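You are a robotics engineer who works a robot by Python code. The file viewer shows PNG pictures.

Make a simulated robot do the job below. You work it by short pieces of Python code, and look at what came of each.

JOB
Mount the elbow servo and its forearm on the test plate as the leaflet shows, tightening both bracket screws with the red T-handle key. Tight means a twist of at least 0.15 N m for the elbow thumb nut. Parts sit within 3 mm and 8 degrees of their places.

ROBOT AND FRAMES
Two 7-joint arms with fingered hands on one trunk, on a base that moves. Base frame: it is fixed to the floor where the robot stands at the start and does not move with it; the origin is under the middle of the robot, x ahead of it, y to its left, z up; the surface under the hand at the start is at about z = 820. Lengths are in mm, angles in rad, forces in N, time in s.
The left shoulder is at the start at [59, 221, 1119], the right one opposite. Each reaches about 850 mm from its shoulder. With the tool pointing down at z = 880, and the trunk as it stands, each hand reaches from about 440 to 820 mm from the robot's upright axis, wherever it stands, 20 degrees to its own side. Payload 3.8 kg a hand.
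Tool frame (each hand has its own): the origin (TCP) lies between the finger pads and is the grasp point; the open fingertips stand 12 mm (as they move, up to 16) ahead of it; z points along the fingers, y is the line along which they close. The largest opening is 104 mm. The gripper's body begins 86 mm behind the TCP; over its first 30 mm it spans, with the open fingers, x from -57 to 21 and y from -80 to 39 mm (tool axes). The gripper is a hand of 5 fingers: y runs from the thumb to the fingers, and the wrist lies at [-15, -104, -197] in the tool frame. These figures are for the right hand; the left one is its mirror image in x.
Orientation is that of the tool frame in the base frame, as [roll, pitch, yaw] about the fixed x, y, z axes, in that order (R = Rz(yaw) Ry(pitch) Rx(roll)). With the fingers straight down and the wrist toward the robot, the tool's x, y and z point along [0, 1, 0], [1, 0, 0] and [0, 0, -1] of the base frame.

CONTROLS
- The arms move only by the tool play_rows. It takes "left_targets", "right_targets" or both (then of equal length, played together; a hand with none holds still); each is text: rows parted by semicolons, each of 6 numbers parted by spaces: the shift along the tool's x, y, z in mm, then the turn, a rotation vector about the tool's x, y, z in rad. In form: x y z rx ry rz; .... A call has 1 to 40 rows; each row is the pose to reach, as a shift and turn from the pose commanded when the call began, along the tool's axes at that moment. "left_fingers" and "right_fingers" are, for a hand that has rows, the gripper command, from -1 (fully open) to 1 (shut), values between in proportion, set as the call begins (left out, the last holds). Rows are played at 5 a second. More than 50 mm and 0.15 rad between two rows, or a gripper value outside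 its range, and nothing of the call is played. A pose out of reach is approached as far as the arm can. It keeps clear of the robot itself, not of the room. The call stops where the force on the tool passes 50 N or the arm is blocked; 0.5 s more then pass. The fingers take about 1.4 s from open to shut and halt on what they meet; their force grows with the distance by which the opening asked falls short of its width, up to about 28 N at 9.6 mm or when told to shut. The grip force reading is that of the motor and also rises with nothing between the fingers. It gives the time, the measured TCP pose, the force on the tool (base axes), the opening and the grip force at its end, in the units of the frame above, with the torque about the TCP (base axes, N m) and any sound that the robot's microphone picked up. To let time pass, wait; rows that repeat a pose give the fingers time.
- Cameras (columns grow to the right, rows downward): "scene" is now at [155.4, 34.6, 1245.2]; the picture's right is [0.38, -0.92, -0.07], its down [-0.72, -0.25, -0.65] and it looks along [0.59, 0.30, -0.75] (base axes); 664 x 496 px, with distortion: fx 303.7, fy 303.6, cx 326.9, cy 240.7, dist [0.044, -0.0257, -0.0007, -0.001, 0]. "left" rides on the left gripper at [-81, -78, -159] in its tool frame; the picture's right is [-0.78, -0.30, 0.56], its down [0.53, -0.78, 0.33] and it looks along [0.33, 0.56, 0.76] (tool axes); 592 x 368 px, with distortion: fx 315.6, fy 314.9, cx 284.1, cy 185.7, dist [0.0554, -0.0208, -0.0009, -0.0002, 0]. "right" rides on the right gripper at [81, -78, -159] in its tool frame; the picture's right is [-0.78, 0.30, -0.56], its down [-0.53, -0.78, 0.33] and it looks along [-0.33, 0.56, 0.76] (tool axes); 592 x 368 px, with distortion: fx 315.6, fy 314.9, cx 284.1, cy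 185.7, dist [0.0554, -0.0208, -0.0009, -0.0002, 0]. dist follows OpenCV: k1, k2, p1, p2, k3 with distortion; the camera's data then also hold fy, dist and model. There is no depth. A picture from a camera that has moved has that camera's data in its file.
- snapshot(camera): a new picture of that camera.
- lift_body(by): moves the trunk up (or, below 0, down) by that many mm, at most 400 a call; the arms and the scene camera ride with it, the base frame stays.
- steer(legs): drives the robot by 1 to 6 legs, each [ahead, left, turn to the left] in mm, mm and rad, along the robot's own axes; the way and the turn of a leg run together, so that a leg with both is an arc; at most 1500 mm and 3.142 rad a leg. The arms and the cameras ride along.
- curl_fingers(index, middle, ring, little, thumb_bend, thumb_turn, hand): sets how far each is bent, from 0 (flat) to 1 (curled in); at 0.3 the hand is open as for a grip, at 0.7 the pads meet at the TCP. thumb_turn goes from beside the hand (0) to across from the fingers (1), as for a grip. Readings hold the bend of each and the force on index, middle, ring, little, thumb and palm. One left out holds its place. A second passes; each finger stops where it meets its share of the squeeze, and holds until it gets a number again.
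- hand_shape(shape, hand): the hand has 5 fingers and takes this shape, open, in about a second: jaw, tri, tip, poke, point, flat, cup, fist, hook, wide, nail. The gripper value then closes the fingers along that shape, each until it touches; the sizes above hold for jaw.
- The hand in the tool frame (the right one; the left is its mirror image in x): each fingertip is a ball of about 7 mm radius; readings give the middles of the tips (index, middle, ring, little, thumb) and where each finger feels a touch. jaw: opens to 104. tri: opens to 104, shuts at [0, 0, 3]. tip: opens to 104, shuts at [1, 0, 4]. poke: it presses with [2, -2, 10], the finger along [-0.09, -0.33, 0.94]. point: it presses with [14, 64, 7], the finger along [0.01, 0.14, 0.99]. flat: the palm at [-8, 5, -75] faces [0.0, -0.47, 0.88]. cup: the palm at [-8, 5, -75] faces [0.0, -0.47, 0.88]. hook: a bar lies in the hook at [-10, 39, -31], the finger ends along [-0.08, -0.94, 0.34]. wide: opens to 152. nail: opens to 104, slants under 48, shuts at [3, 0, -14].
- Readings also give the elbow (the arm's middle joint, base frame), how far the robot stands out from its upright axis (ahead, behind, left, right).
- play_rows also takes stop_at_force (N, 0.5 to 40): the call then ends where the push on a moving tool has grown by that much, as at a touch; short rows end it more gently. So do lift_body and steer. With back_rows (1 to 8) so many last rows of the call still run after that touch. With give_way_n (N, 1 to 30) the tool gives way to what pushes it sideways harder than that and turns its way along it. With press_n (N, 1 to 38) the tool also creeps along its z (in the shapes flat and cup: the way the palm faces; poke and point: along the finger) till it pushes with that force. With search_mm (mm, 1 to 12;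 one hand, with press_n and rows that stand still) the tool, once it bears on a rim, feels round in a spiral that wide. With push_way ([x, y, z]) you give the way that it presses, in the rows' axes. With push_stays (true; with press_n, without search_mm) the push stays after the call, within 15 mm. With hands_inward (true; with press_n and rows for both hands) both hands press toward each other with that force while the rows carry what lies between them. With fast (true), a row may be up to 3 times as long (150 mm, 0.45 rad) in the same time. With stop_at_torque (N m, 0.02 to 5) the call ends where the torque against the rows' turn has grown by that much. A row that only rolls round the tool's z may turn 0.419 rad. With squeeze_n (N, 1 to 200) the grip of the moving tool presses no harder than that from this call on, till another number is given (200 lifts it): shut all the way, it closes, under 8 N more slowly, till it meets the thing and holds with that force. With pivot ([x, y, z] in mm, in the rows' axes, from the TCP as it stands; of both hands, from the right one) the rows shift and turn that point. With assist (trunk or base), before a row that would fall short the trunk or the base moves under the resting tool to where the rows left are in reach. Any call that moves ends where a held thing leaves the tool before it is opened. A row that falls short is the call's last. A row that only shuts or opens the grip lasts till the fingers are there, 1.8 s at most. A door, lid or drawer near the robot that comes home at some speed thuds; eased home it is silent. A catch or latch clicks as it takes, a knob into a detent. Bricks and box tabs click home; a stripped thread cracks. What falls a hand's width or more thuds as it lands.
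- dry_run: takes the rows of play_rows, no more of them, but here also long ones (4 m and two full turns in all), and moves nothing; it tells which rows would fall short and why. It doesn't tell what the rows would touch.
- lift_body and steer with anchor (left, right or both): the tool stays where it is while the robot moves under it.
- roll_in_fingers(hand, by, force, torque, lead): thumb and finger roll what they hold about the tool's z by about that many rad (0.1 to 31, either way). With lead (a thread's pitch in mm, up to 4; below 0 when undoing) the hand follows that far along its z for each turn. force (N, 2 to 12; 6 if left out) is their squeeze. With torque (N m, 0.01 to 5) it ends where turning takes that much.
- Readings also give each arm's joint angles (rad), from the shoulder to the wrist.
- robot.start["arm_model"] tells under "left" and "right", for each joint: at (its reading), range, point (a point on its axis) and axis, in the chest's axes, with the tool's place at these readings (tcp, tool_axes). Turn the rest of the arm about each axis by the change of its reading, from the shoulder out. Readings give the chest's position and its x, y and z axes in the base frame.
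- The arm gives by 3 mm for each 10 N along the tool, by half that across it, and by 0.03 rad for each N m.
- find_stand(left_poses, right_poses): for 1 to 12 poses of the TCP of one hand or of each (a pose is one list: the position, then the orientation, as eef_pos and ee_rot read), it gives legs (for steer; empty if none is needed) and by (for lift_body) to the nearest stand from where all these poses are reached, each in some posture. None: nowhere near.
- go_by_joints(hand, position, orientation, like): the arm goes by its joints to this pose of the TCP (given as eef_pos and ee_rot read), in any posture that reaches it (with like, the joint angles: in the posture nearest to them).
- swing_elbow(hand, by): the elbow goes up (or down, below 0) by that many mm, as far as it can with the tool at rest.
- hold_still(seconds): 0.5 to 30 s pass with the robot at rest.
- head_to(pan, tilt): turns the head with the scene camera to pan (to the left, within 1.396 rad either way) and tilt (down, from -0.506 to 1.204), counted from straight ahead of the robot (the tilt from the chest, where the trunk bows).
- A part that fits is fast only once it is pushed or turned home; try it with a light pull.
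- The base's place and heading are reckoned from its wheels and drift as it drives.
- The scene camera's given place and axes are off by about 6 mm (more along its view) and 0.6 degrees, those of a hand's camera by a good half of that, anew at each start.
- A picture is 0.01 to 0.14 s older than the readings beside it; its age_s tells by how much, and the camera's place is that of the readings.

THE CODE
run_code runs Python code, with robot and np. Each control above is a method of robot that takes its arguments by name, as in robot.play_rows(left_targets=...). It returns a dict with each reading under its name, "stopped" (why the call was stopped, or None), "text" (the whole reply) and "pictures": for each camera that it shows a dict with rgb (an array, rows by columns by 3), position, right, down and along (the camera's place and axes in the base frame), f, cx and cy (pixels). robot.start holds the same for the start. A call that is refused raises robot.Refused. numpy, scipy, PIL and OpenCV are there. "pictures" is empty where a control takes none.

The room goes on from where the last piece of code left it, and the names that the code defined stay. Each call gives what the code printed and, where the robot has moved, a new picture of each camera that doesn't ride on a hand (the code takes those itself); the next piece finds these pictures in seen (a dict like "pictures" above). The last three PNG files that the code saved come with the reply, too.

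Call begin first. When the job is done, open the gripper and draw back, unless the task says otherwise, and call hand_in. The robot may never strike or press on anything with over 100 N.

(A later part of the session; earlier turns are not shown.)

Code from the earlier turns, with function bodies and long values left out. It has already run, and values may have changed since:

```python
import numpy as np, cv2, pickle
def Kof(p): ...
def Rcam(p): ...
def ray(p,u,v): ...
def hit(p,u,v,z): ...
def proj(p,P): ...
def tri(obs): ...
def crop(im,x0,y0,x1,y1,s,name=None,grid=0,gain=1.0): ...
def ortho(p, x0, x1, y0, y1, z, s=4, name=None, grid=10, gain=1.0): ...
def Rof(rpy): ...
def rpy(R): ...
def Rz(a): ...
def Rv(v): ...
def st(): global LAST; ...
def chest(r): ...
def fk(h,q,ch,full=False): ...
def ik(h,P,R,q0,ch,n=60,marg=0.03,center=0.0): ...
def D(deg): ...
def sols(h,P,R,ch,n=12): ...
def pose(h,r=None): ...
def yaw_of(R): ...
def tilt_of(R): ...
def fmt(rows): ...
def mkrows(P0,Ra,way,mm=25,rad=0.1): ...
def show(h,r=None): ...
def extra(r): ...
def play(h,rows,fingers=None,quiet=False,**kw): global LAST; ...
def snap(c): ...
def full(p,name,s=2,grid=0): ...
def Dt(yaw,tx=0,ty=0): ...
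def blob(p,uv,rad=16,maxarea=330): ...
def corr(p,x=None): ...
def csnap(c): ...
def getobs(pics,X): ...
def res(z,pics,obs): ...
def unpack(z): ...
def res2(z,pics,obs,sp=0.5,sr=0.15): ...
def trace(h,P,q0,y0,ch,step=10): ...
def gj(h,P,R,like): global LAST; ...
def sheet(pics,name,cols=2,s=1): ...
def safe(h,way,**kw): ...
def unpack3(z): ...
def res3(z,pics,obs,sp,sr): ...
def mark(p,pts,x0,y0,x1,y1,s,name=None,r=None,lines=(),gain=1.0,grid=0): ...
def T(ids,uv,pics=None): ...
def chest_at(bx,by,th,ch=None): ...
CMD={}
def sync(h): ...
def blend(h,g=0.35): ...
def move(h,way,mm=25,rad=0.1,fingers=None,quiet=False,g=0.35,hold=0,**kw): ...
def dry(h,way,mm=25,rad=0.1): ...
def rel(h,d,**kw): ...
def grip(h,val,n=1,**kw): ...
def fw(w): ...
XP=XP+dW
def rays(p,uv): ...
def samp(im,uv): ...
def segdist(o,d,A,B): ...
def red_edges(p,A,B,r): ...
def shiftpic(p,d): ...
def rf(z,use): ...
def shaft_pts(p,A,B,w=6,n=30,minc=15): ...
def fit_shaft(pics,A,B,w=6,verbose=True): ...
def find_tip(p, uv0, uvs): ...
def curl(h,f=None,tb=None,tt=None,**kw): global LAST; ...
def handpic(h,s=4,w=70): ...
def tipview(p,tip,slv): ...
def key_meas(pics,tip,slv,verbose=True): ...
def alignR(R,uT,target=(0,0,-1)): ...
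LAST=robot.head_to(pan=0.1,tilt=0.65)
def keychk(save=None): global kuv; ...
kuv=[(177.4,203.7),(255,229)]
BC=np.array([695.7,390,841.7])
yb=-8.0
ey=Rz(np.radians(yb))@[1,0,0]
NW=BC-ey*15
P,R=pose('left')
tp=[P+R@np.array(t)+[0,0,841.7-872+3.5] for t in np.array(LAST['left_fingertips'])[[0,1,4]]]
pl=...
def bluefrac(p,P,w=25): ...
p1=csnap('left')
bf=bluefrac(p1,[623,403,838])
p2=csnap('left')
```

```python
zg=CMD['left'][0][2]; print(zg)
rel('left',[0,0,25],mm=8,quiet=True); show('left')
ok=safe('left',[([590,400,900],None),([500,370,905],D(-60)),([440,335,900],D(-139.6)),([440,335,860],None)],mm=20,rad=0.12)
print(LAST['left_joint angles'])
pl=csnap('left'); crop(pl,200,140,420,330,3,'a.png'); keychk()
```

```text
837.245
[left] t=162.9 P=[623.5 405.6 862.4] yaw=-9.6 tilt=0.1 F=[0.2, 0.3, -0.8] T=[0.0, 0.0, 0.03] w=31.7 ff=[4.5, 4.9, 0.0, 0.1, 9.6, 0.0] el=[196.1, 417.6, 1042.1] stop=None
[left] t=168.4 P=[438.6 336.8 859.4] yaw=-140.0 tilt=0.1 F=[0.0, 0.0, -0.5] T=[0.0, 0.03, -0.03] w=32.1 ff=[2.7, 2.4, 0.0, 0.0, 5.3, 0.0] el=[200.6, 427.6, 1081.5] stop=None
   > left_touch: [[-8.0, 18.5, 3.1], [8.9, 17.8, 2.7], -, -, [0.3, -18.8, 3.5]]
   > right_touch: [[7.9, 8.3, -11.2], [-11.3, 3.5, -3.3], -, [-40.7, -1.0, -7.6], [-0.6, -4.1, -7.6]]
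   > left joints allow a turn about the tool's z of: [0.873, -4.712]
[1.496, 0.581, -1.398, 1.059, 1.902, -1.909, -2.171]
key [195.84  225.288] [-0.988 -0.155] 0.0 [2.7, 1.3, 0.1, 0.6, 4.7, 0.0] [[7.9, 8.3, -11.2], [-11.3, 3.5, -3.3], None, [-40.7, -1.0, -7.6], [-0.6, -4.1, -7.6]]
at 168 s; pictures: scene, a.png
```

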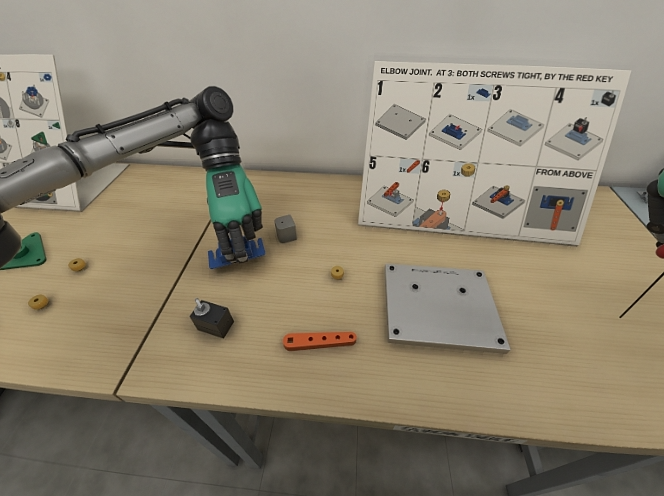

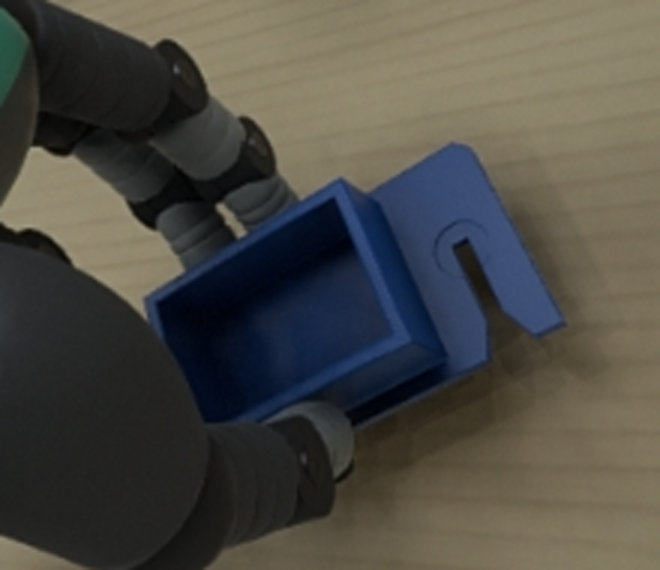

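```python
move('left',[([440,335,842],None)],mm=8,quiet=True)
move('left',[([440,335,834],None)],mm=1.5,stop_at_force=2,quiet=True); show('left')
grip('left',fw(54),n=2,quiet=True); rel('left',[0,0,45],mm=12,quiet=True)
safe('left',[([440,335,900],D(-50)),([440,335,890],D(40.4))],rad=0.14); st(); print(LAST['left_joint angles'])
pl=csnap('left'); ortho(pl,380,500,275,395,841.7,8,'a.png',10); keychk()
```

```text
[left] t=171.2 P=[441.2 336.6 838.1] yaw=-139.9 tilt=0.0 F=[0.3, 0.4, 0.2] T=[0.02, -0.01, 0.0] w=32.4 ff=[3.4, 3.1, 0.0, 0.0, 6.8, 0.1] el=[208.5, 423.4, 1074.1] stop=stopped in row 6 (left hand): the force on the tool changed by as much as was asked; the commanded pose now lies on the row's line, as far along as the tool got
SKIP [440, 335, 890] left hand would fall short: row 24 (row 24: joint 6, 7 at its end (1 is at the shoulder); short by 1.0 mm and 2.094 rad; another posture of the arm reaches the last pose; with assist the robot looks for a place from which the rows are in reach)
[1.531, 0.585, -1.396, 1.072, 1.927, -1.936, -2.145]
key [194.683 224.455] [-0.988 -0.156] 0.0 [3.2, 1.4, 0.3, 0.2, 4.4, 0.0] [[8.4, 8.4, -11.6], [-8.8, 2.7, -1.3], None, None, [-0.1, -3.5, -7.7]]
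at 175 s; pictures: scene, a.png
```

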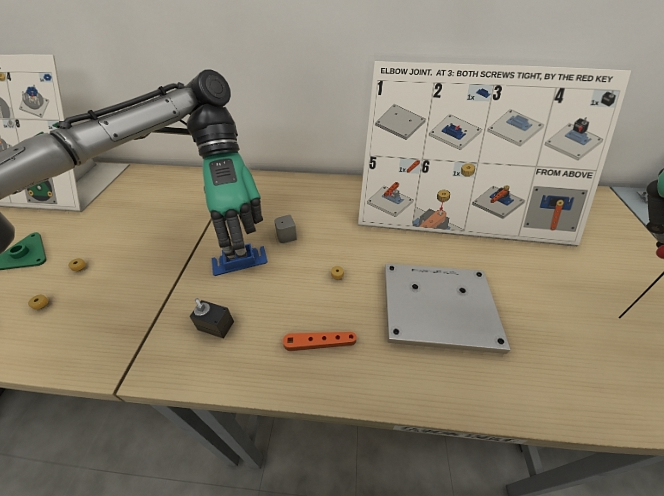

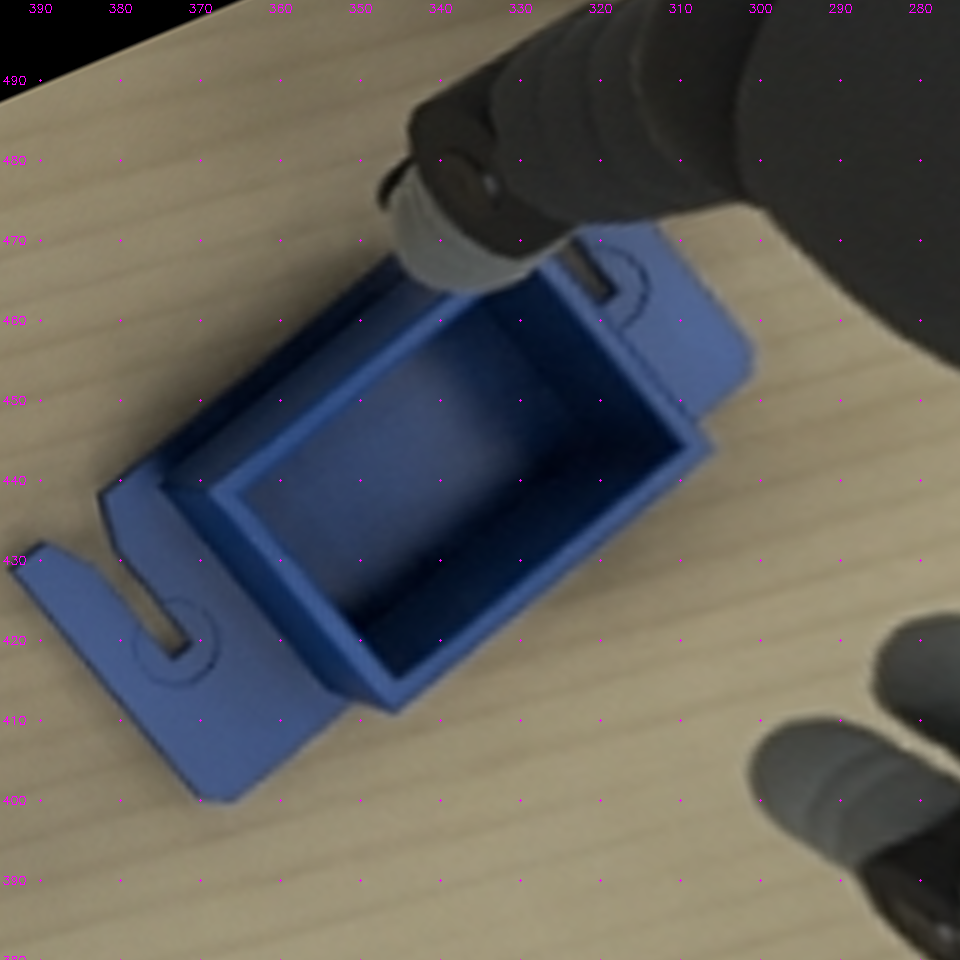

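```python
safe('left',[([441,337,900],D(-50))],rad=0.14,quiet=True)
safe('left',[([441.3,337.3,885],D(39.2))],rad=0.14); st(); print(LAST['left_joint angles'])
pl=csnap('left'); ortho(pl,380,500,275,395,841.7,8,'a.png',10); keychk()
```

```text
[left] t=180.5 P=[440.6 336.7 883.9] yaw=39.1 tilt=0.4 F=[0.5, -0.2, 0.0] T=[0.0, 0.01, 0.01] w=54.0 ff=[0.0, 0.0, 0.1, 0.1, 0.0, 0.0] el=[100.8, 497.0, 1091.9] stop=None
   > right_touch: [[8.1, 8.1, -11.9], [-9.0, 3.4, -1.7], -, -, [0.7, -4.2, -7.5]]
   > left joints allow a turn about the tool's z of: [4.014, -1.745]
[1.436, 0.997, -1.421, 2.077, 0.744, -1.518, 1.501]
key [194.799 224.423] [-0.988 -0.157] 0.0 [3.2, 1.3, 0.3, 0.2, 4.3, 0.0] [[7.6, 7.2, -11.9], [-9.0, 2.8, -2.0], None, None, [0.7, -4.0, -8.5]]
at 181 s; pictures: scene, a.png
```

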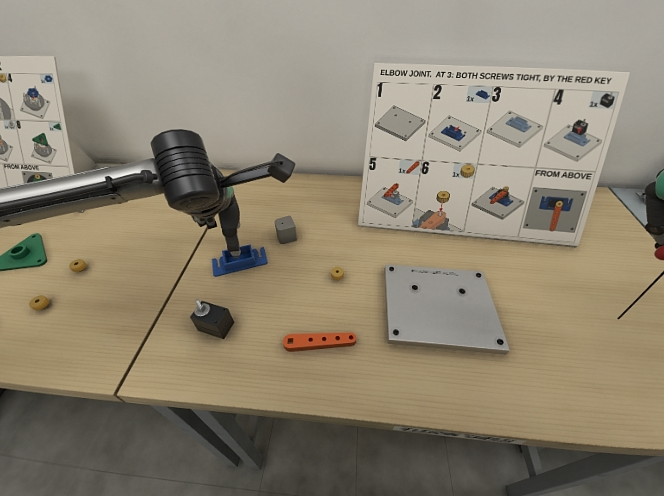

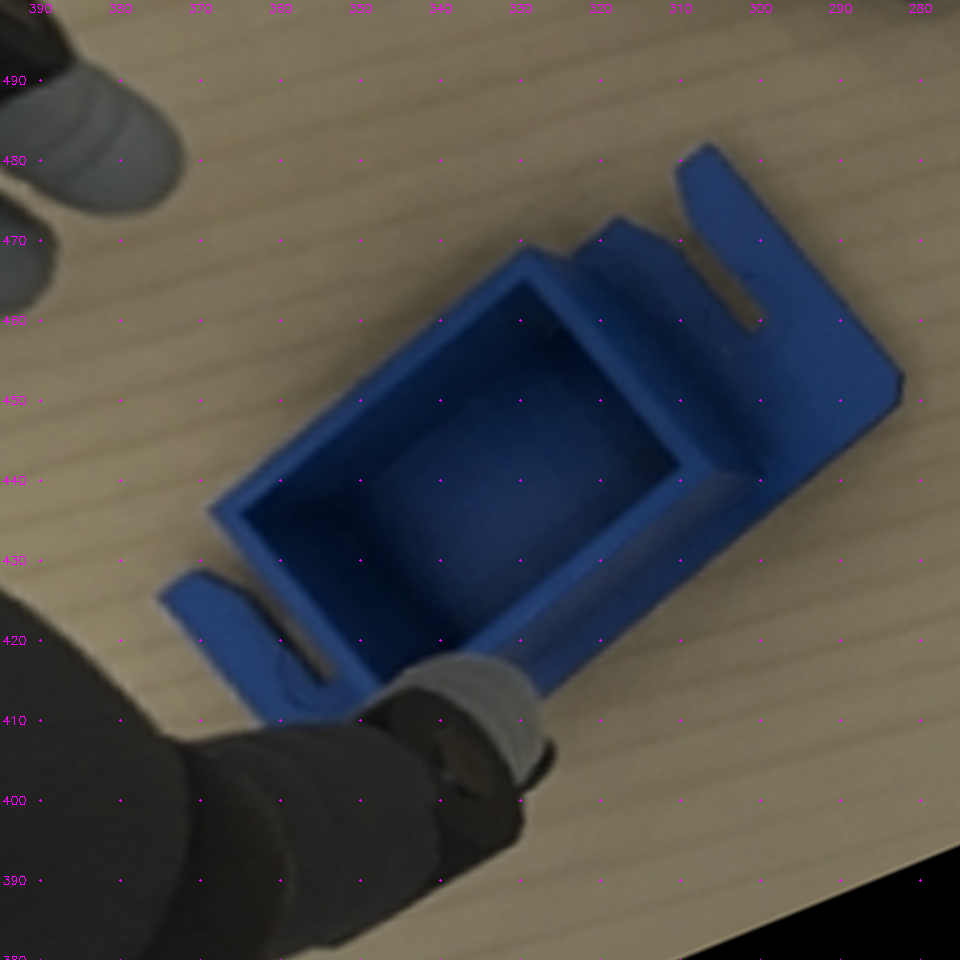

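```python
move('left',[([440,337.3,860],D(39.2))],mm=15,quiet=True)
move('left',[([440,337.3,837.5],D(39.2))],mm=6,stop_at_force=4,quiet=True); show('left')
p1=csnap('left'); bf=bluefrac(p1,[440,337,838]); print(bf)
assert bf>0.5
grip('left',fw(40),n=1,quiet=True); grip('left',fw(28),n=3); zg=pose('left')[0][2]
rel('left',[0,0,25],mm=8,quiet=True)
SM=(XP[4]+XP[5])/2; HD=15.67; ef=Rz(np.radians(HD))@[1,0,0]; el_=Rz(np.radians(HD))@[0,1,0]; print(SM)
Pb=SM-ef*42
safe('left',[([440,300,900],None),([Pb[0],Pb[1],900],D(HD)),([Pb[0],Pb[1],866],None)],mm=20); st(); print(LAST['left_joint angles'])
pl=csnap('left'); full(pl,'a.png'); keychk()
```

```text
[left] t=183.6 P=[441.2 337.6 836.3] yaw=39.2 tilt=0.1 F=[-0.6, 0.4, -0.4] T=[0.02, -0.04, -0.01] w=54.0 ff=[0.0, 0.1, 0.1, 0.0, 0.0, 0.0] el=[99.3, 495.0, 1076.0] stop=None
0.9568
[left] t=186.2 P=[440.9 337.2 836.6] yaw=39.2 tilt=0.1 F=[0.9, 0.9, -0.7] T=[0.0, -0.03, 0.01] w=31.1 ff=[5.8, 5.4, 0.1, 0.0, 11.3, 0.0] el=[102.3, 492.1, 1075.6] stop=None
   > left_mean force: [0.1, 0.07, 0.26]
   > left_touch: [[-7.8, 18.5, 3.7], [9.5, 17.9, 4.5], -, -, [-0.1, -18.7, 3.1]]
   > right_mean force: [0.01, 0.09, -0.17]
   > right_touch: [[7.8, 8.2, -11.9], [-9.7, 3.2, -2.0], -, -, [-0.1, -3.8, -7.9]]
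   > left joints allow a turn about the tool's z of: [4.014, -1.745]
[494.022 -14.38  835.811]
[left] t=192.2 P=[452.9 -25.6 865.4] yaw=15.6 tilt=0.1 F=[-0.1, -0.1, -0.9] T=[0.02, 0.01, 0.02] w=31.4 ff=[5.6, 5.3, 0.0, 0.0, 10.8, 0.0] el=[268.6, 282.0, 1061.8] stop=None
   > left_touch: [[-8.9, 18.2, 3.8], [9.2, 18.2, 4.0], -, -, [0.0, -17.7, 2.9]]
   > right_touch: [[8.0, 8.7, -13.2], [-9.9, 3.7, -2.9], -, -, [0.4, -3.3, -8.8]]
   > left joints allow a turn about the tool's z of: [2.967, -1.222]
[1.475, 0.023, -1.58, 1.716, 0.679, -1.66, 1.656]
key [196.502 223.939] [-0.988 -0.152] 0.0 [2.0, 1.1, 0.1, 0.3, 3.5, 0.1] [[7.5, 8.5, -13.0], [-9.2, 2.6, -2.4], None, None, [-0.5, -3.1, -8.8]]
at 193 s; pictures: scene, a.png
```

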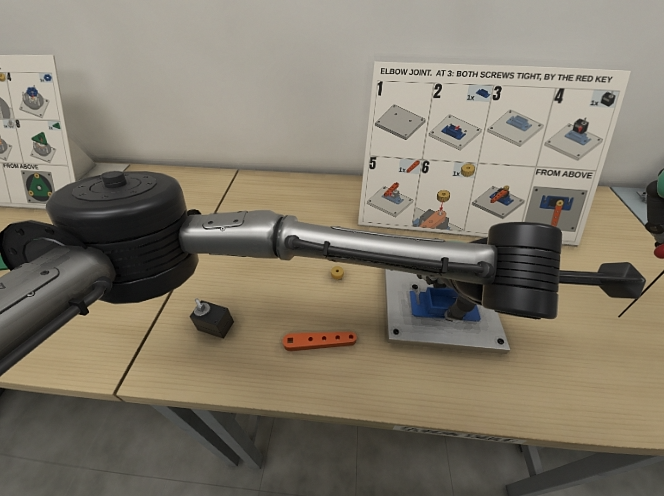

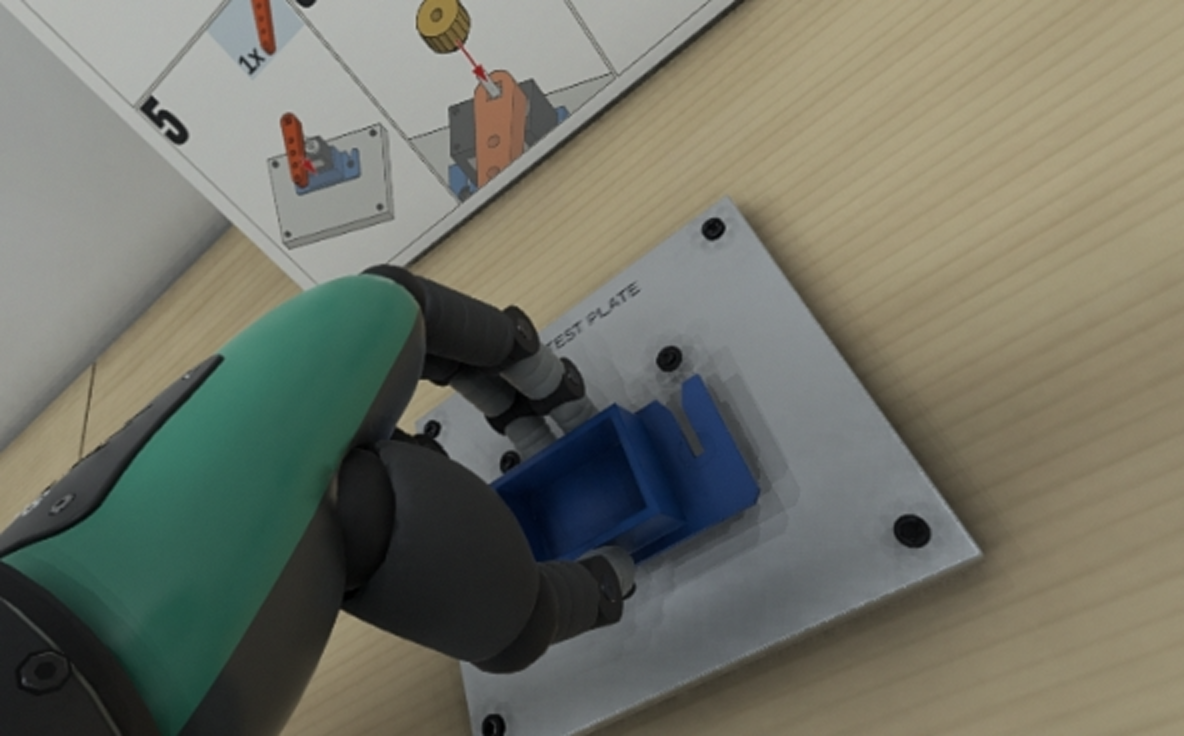

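```python
move('left',[([Pb[0],Pb[1],854],None)],mm=6,quiet=True)
move('left',[([Pb[0],Pb[1],842],None)],mm=1.2,stop_at_force=2,quiet=True); st(); show('left'); print(zg, pose('left')[0][2]-zg)
pl=csnap('left'); sc=csnap('scene')
def portho(p,C,hd,f0,f1,l0,l1,z,s=8,name=None,grid=10,gain=1.0):
    # top view in a frame at C turned by hd: up = ahead, left = left
    Rb=Rz(np.radians(hd)).T;q=dict(p);c=np.array([C[0],C[1],0.]);q['position']=Rb@(p['position']-c)
    for k in('right','down','along'): q[k]=Rb@p[k]
    return ortho(q,f0,f1,l0,l1,z,s,name,grid,gain)
sheet([portho(pl,SM,HD,-70,20,-60,60,833.5,9,gain=1.4),portho(sc,SM,HD,-70,20,-60,60,833.5,9,gain=1.4)],'a.png',1)
```

```text
[left] t=195.6 P=[453.8 -25.4 850. ] yaw=15.6 tilt=0.1 F=[0.0, -0.5, -1.3] T=[-0.02, 0.03, 0.02] w=31.9 ff=[5.7, 5.3, 0.0, 0.1, 10.8, 0.0] el=[271.1, 279.5, 1057.8] stop=None
836.6 13.399999999999977
at 196 s; pictures: scene, a.png
```

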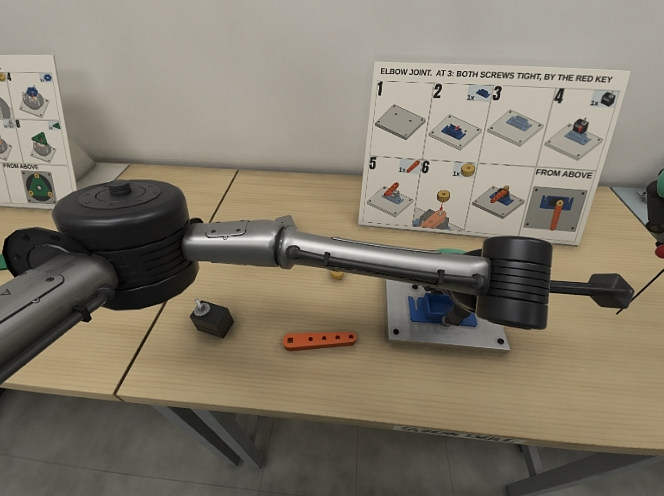

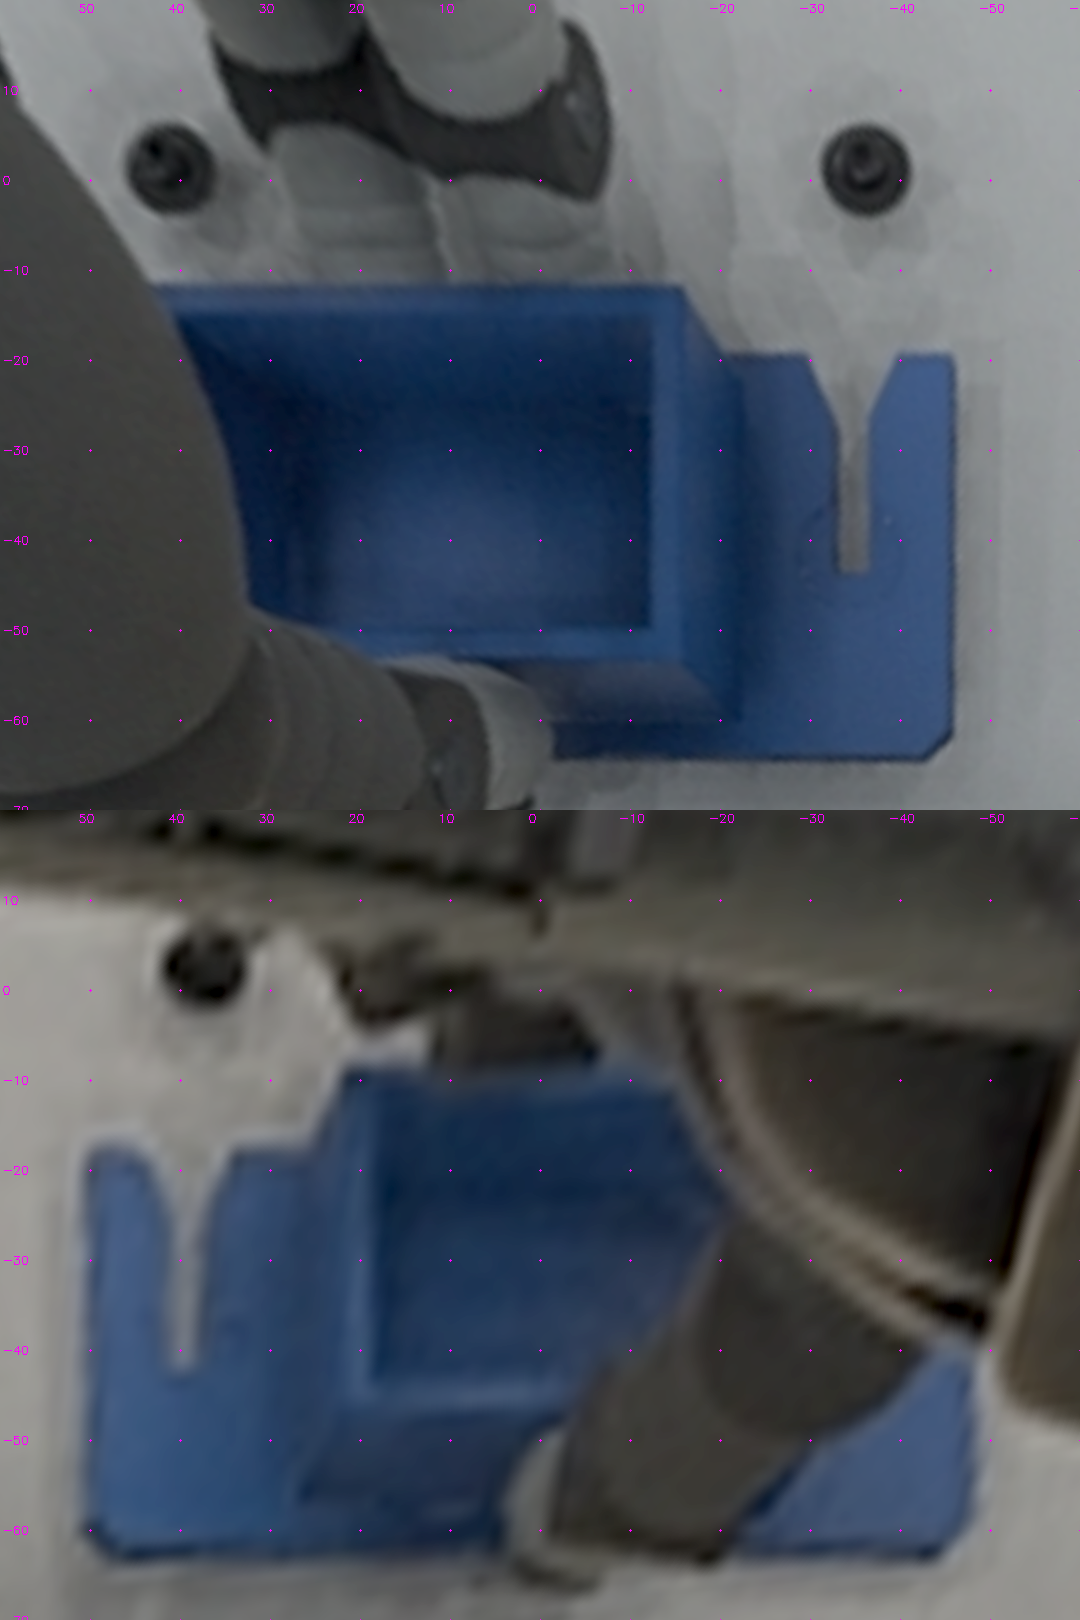

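```python
rel('left',-el_*1.8+[0,0,0.5],g=0,quiet=True)
move('left',[(CMD['left'][0],None)],hold=5,press_n=3); 
LAST=robot.hold_still(seconds=0.6); show('left'); print(pose('left')[0][2]-zg)
pl=csnap('left'); sc=csnap('scene')
sheet([portho(pl,SM,HD,-70,20,-60,60,833.5,7,gain=1.4),portho(sc,SM,HD,-70,20,-60,60,833.5,7,gain=1.4)],'a.png',2)
```

```text
[left] t=197.5 P=[453.9 -27.1 851.3] yaw=15.7 tilt=0.1 F=[0.2, 0.6, 1.2] T=[-0.02, -0.04, 0.01] w=31.9 ff=[5.6, 5.1, 0.0, 0.0, 10.9, 0.1] el=[268.5, 276.1, 1052.0] stop=None
   > left_mean force: [-0.47, 0.41, 2.35]
   > left_touch: [[-8.4, 18.4, 4.0], [9.8, 18.2, 3.8], -, -, [-0.2, -19.5, 2.9]]
   > right_mean force: [0.08, -0.1, -0.17]
   > right_touch: [[7.8, 7.5, -13.0], [-8.7, 2.8, -2.6], -, -, [-1.1, -3.7, -9.4]]
   > left joints allow a turn about the tool's z of: [2.967, -1.047]
[left] t=198.1 P=[454.  -27.1 851.3] yaw=15.7 tilt=0.1 F=[0.1, 0.3, 1.6] T=[0.02, -0.01, 0.03] w=31.9 ff=[5.6, 5.2, 0.1, 0.0, 11.0, 0.0] el=[268.5, 276.1, 1052.0] stop=None
14.699999999999932
at 198 s; pictures: scene, a.png
```

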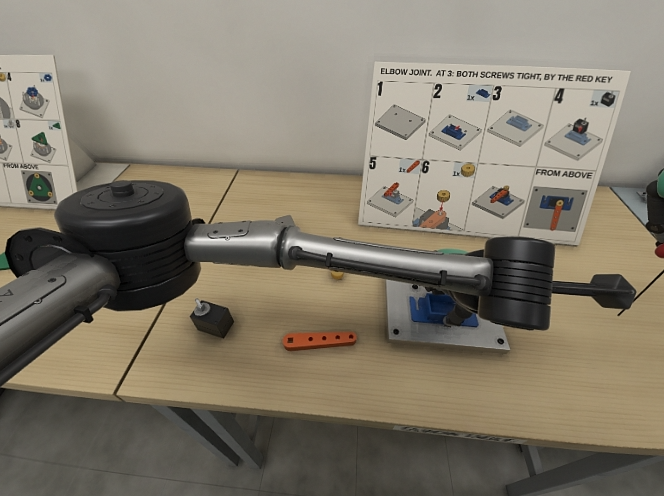

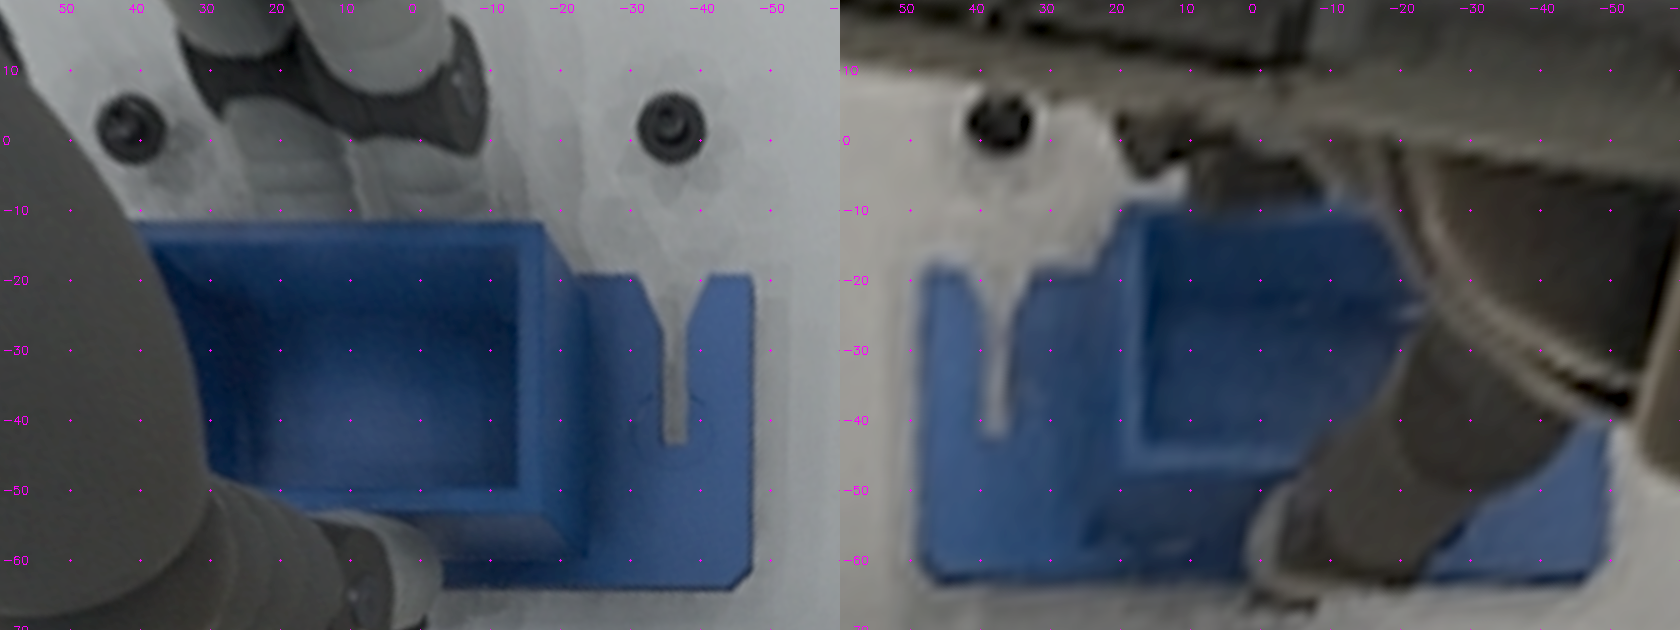

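```python
rel('left',ef*24,mm=2,press_n=2.5,stop_at_force=6)
pl=csnap('left'); sc=csnap('scene')
sheet([portho(pl,SM,HD,-50,30,-60,60,835,7,gain=1.4),portho(sc,SM,HD,-50,30,-60,60,835,7,gain=1.4)],'a.png',2)
```

```text
[left] t=201.0 P=[477.1 -20.5 850.4] yaw=15.6 tilt=0.1 F=[0.0, 0.2, 1.2] T=[-0.01, 0.0, -0.01] w=32.2 ff=[6.4, 5.8, 0.1, 0.0, 12.6, 0.0] el=[270.2, 279.0, 1055.5] stop=None
   > left_touch: [[-7.4, 18.5, 3.2], [7.6, 17.6, 3.5], -, -, [0.5, -19.2, 3.7]]
   > right_touch: [[7.0, 8.2, -13.3], [-6.4, 2.8, 0.8], -, -, [0.1, -4.8, -9.8]]
   > left joints allow a turn about the tool's z of: [2.793, -1.047]
at 201 s; pictures: scene, a.png
```

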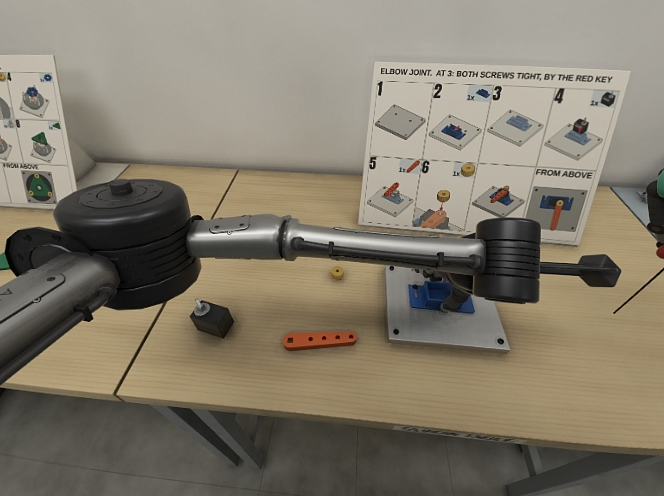

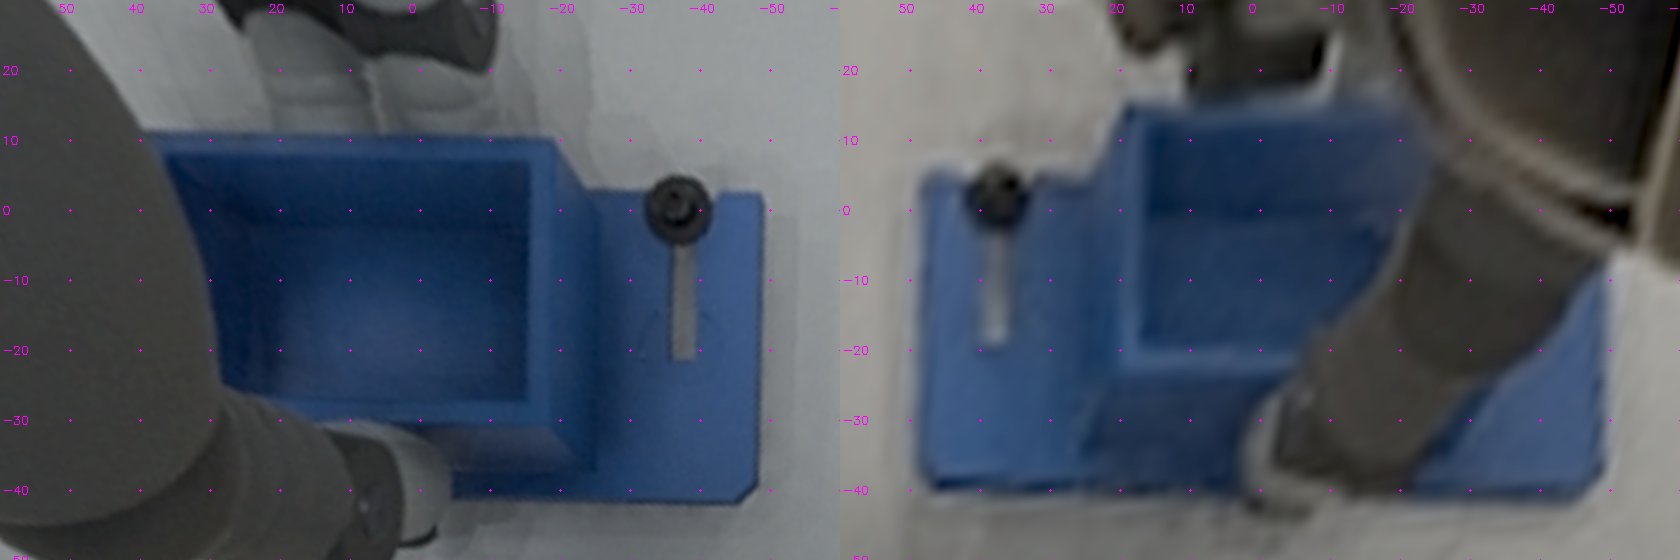

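```python
rel('left',ef*24,mm=1.5,press_n=2.5,stop_at_force=7)
pl=csnap('left'); sc=csnap('scene')
sheet([portho(pl,SM,HD,-40,40,-60,60,835,7,gain=1.4),portho(sc,SM,HD,-40,40,-60,60,835,7,gain=1.4)],'a.png',2); keychk('b.png')
```

```text
[left] t=204.7 P=[496.9 -15.8 849.2] yaw=15.6 tilt=0.2 F=[-3.1, 1.1, 0.9] T=[-0.02, 0.05, 0.01] w=32.1 ff=[4.7, 4.4, 0.0, 0.1, 12.2, 0.0] el=[273.6, 279.5, 1056.5] stop=stopped in row 16 (left hand): the force on the tool changed by as much as was asked; the commanded pose now lies on the row's line, as far along as the tool got
   > left_touch: [[-8.7, 17.2, 2.9], [8.1, 16.8, 3.8], -, -, [0.5, -19.8, 3.2]]
   > right_touch: [[7.5, 9.0, -12.9], [-7.6, 3.4, -0.2], -, -, [0.4, -5.3, -9.0]]
   > left joints allow a turn about the tool's z of: [2.618, -1.047]
   > stopped in row 16 (left hand): the force on the tool changed by as much as was asked; the commanded pose now lies on the row's line, as far along as the tool got
key [200.202 218.04 ] [-0.975 -0.221] 0.0 [2.5, 0.3, 0.1, 0.3, 2.6, 0.0] [[7.5, 9.0, -12.9], [-7.6, 3.4, -0.2], None, None, [0.4, -5.3, -9.0]]
at 205 s; pictures: scene, a.png, b.png
```

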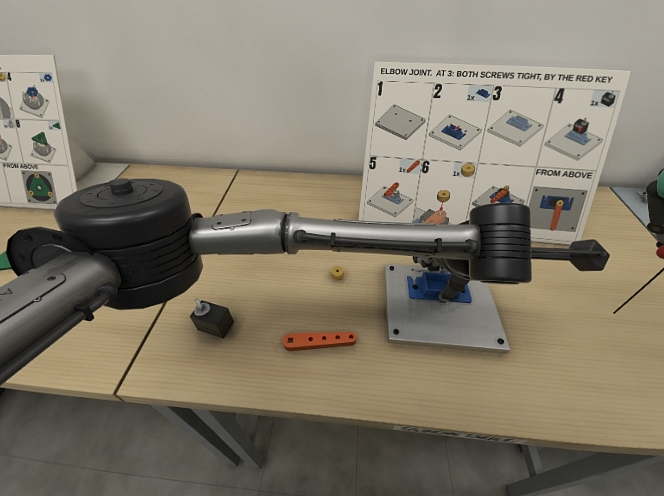

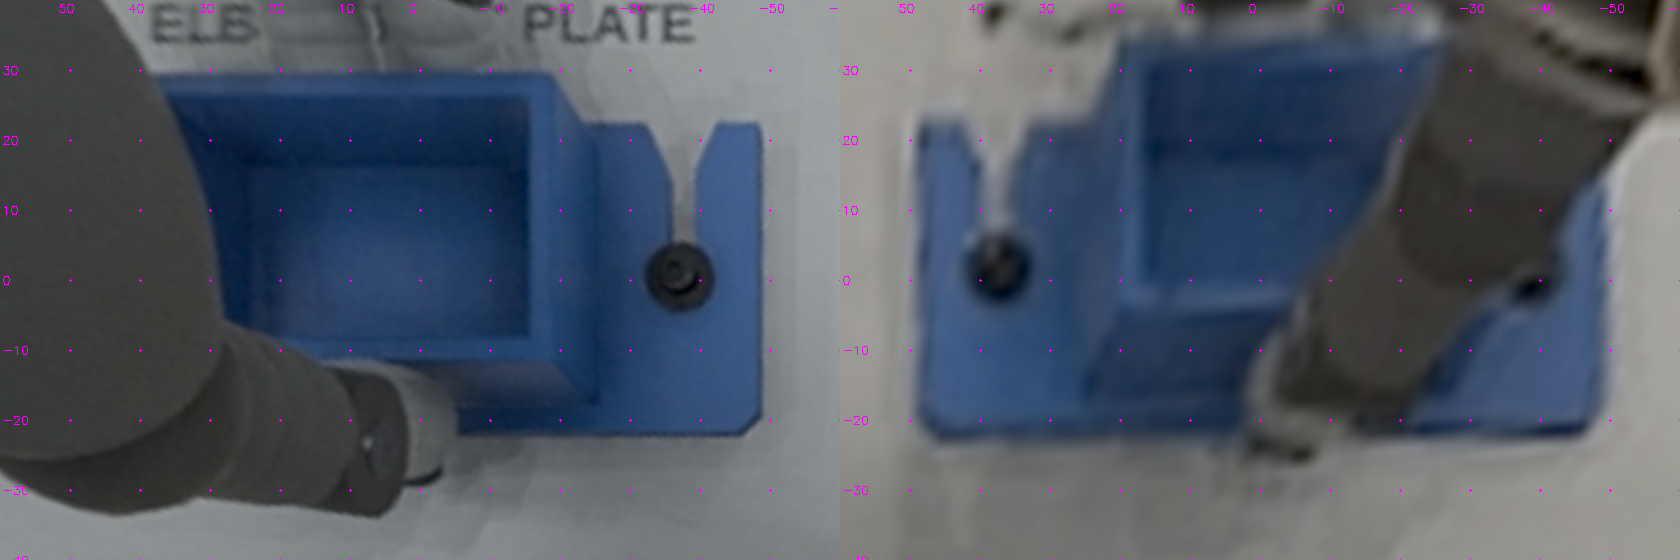

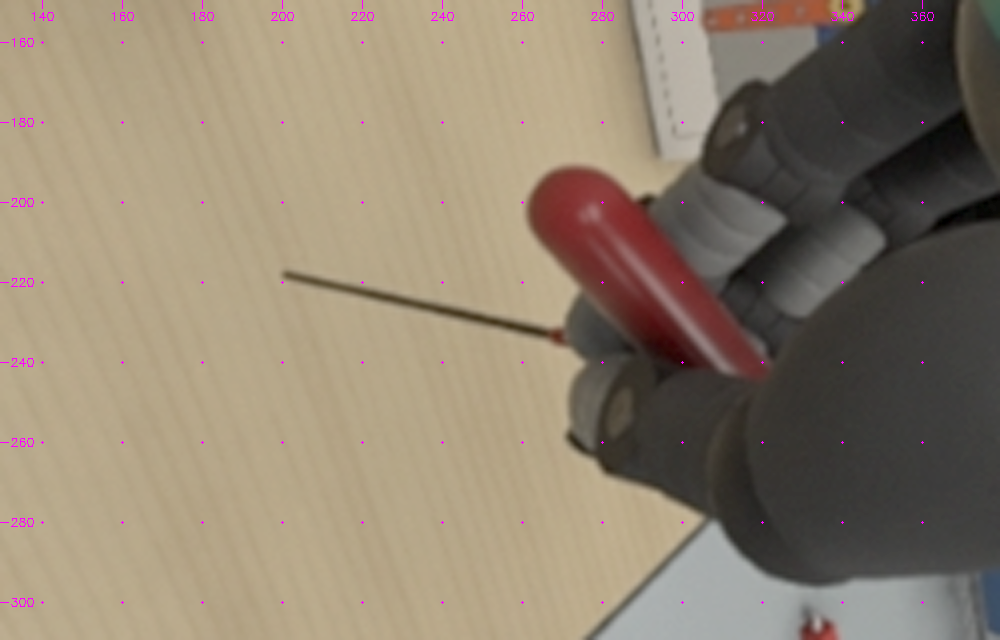

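```python
rel('left',-ef*0.8+[0,0,0.5],g=0,quiet=True); grip('left',fw(54),n=2,quiet=True); rel('left',[0,0,30],mm=10,quiet=True)
V=[]
for P,y in [(SM+el_*40-ef*5+[0,0,50],0),(SM+el_*75+ef*15+[0,0,50],-60)]:
    safe('left',[(P,D(y))],quiet=True); st(); V.append(csnap('left'))
out=[]
for p in V:
    for j in (4,5):
        uv=proj(p,XP[j])[0]; out.append(crop(p,uv[0]-15,uv[1]-15,uv[0]+15,uv[1]+15,18,grid=5,gain=2.0))
sheet(out,'a.png',2); sheet(V,'b.png'); keychk()
```

```text
key [200.182 217.995] [-0.975 -0.221] 0.0 [2.5, 0.4, 0.0, 0.3, 2.7, 0.0] [[7.1, 8.0, -13.1], [-6.1, 3.0, 0.5], None, None, [-0.1, -5.2, -10.4]]
at 213 s; pictures: scene, a.png, b.png
```

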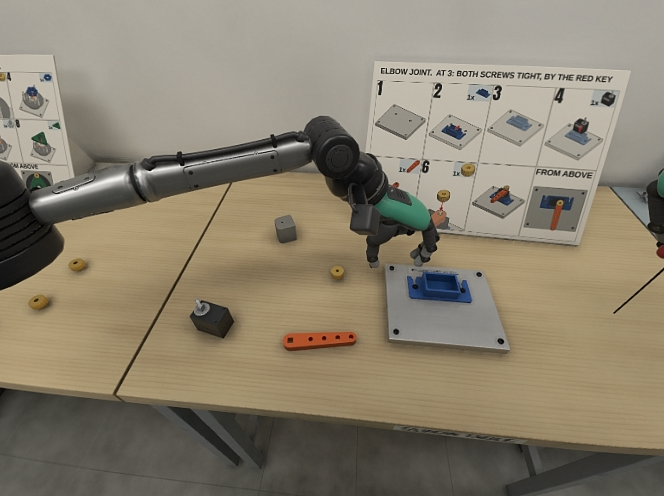

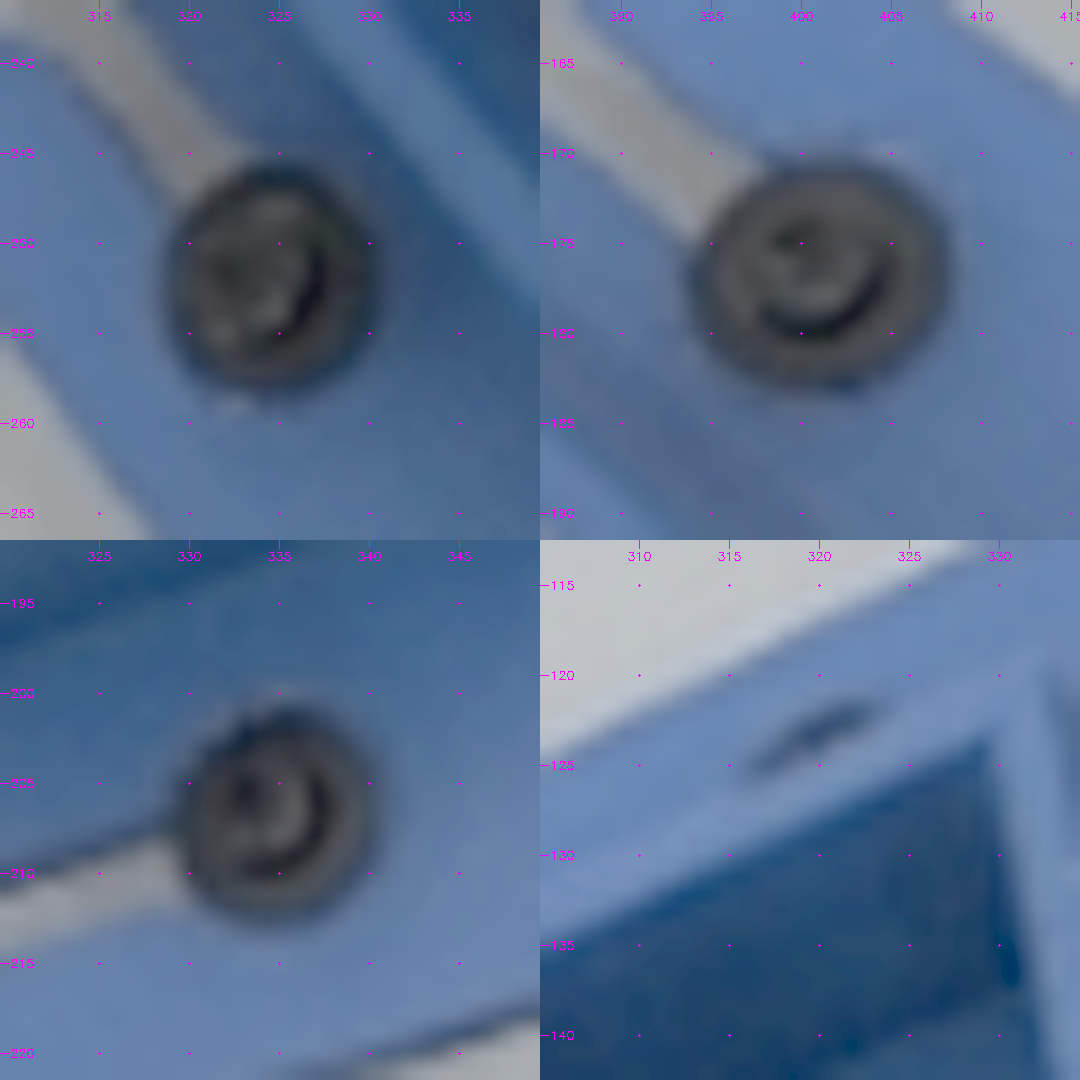

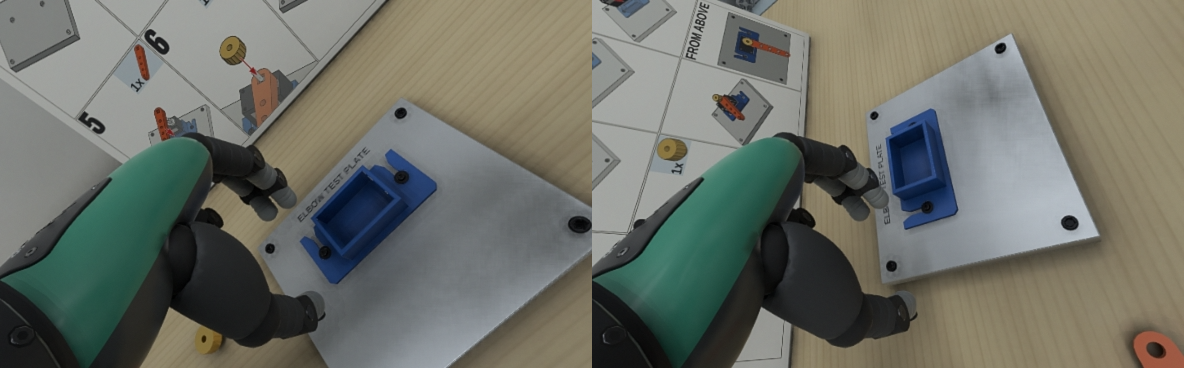

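```python
safe('left',[([480,120,930],None),([470,440,920],D(-55))],mm=30,quiet=True); show('left')
LAST=robot.head_to(pan=-0.25,tilt=0.6)
sc=csnap('scene'); pr=csnap('right'); keychk()
P,R=pose('right')
o,d=ray(pr,*kuv[0]); ts=np.linspace(200,400,400); cand=o+ts[:,None]*d; tip0=cand[np.argmin(np.abs(np.linalg.norm(cand-(P+R@[-4,0,-15]),axis=1)-159))]
sl0=tip0+(P+R@[-4,0,-15]-tip0)*0.7
TIP,U=key_meas([sc,pr],tip0,sl0); tipT=R.T@(TIP-P); uT=R.T@U; print(tipT,uT,tipT-uT*159)
uv=proj(sc,P)[0]; crop(sc,uv[0]-130,uv[1]-80,uv[0]+70,uv[1]+130,5,'a.png',20,1.4)
```

```text
[left] t=215.9 P=[469.1 438.8 921.2] yaw=-55.0 tilt=0.1 F=[1.5, 0.1, -0.5] T=[0.01, 0.0, 0.01] w=53.7 ff=[0.0, 0.1, 0.1, 0.0, 0.0, 0.1] el=[95.5, 500.4, 1096.6] stop=None
key [199.923 217.881] [-0.975 -0.222] 0.0 [2.5, 0.4, 0.2, 0.3, 2.6, 0.1] [[6.9, 7.9, -12.7], [-6.7, 3.3, 0.2], None, None, [0.5, -4.9, -9.6]]
tip [ 507.864 -239.064  872.014] [0.17, 0.17] dir [ 0.128 -0.124 -0.984] [array([470.7, 276.3]), array([199.9, 218. ])]
[ 28.481  44.461 140.819] [0.222 0.269 0.937] [-6.801  1.765 -8.222]
at 217 s; pictures: scene, a.png
```

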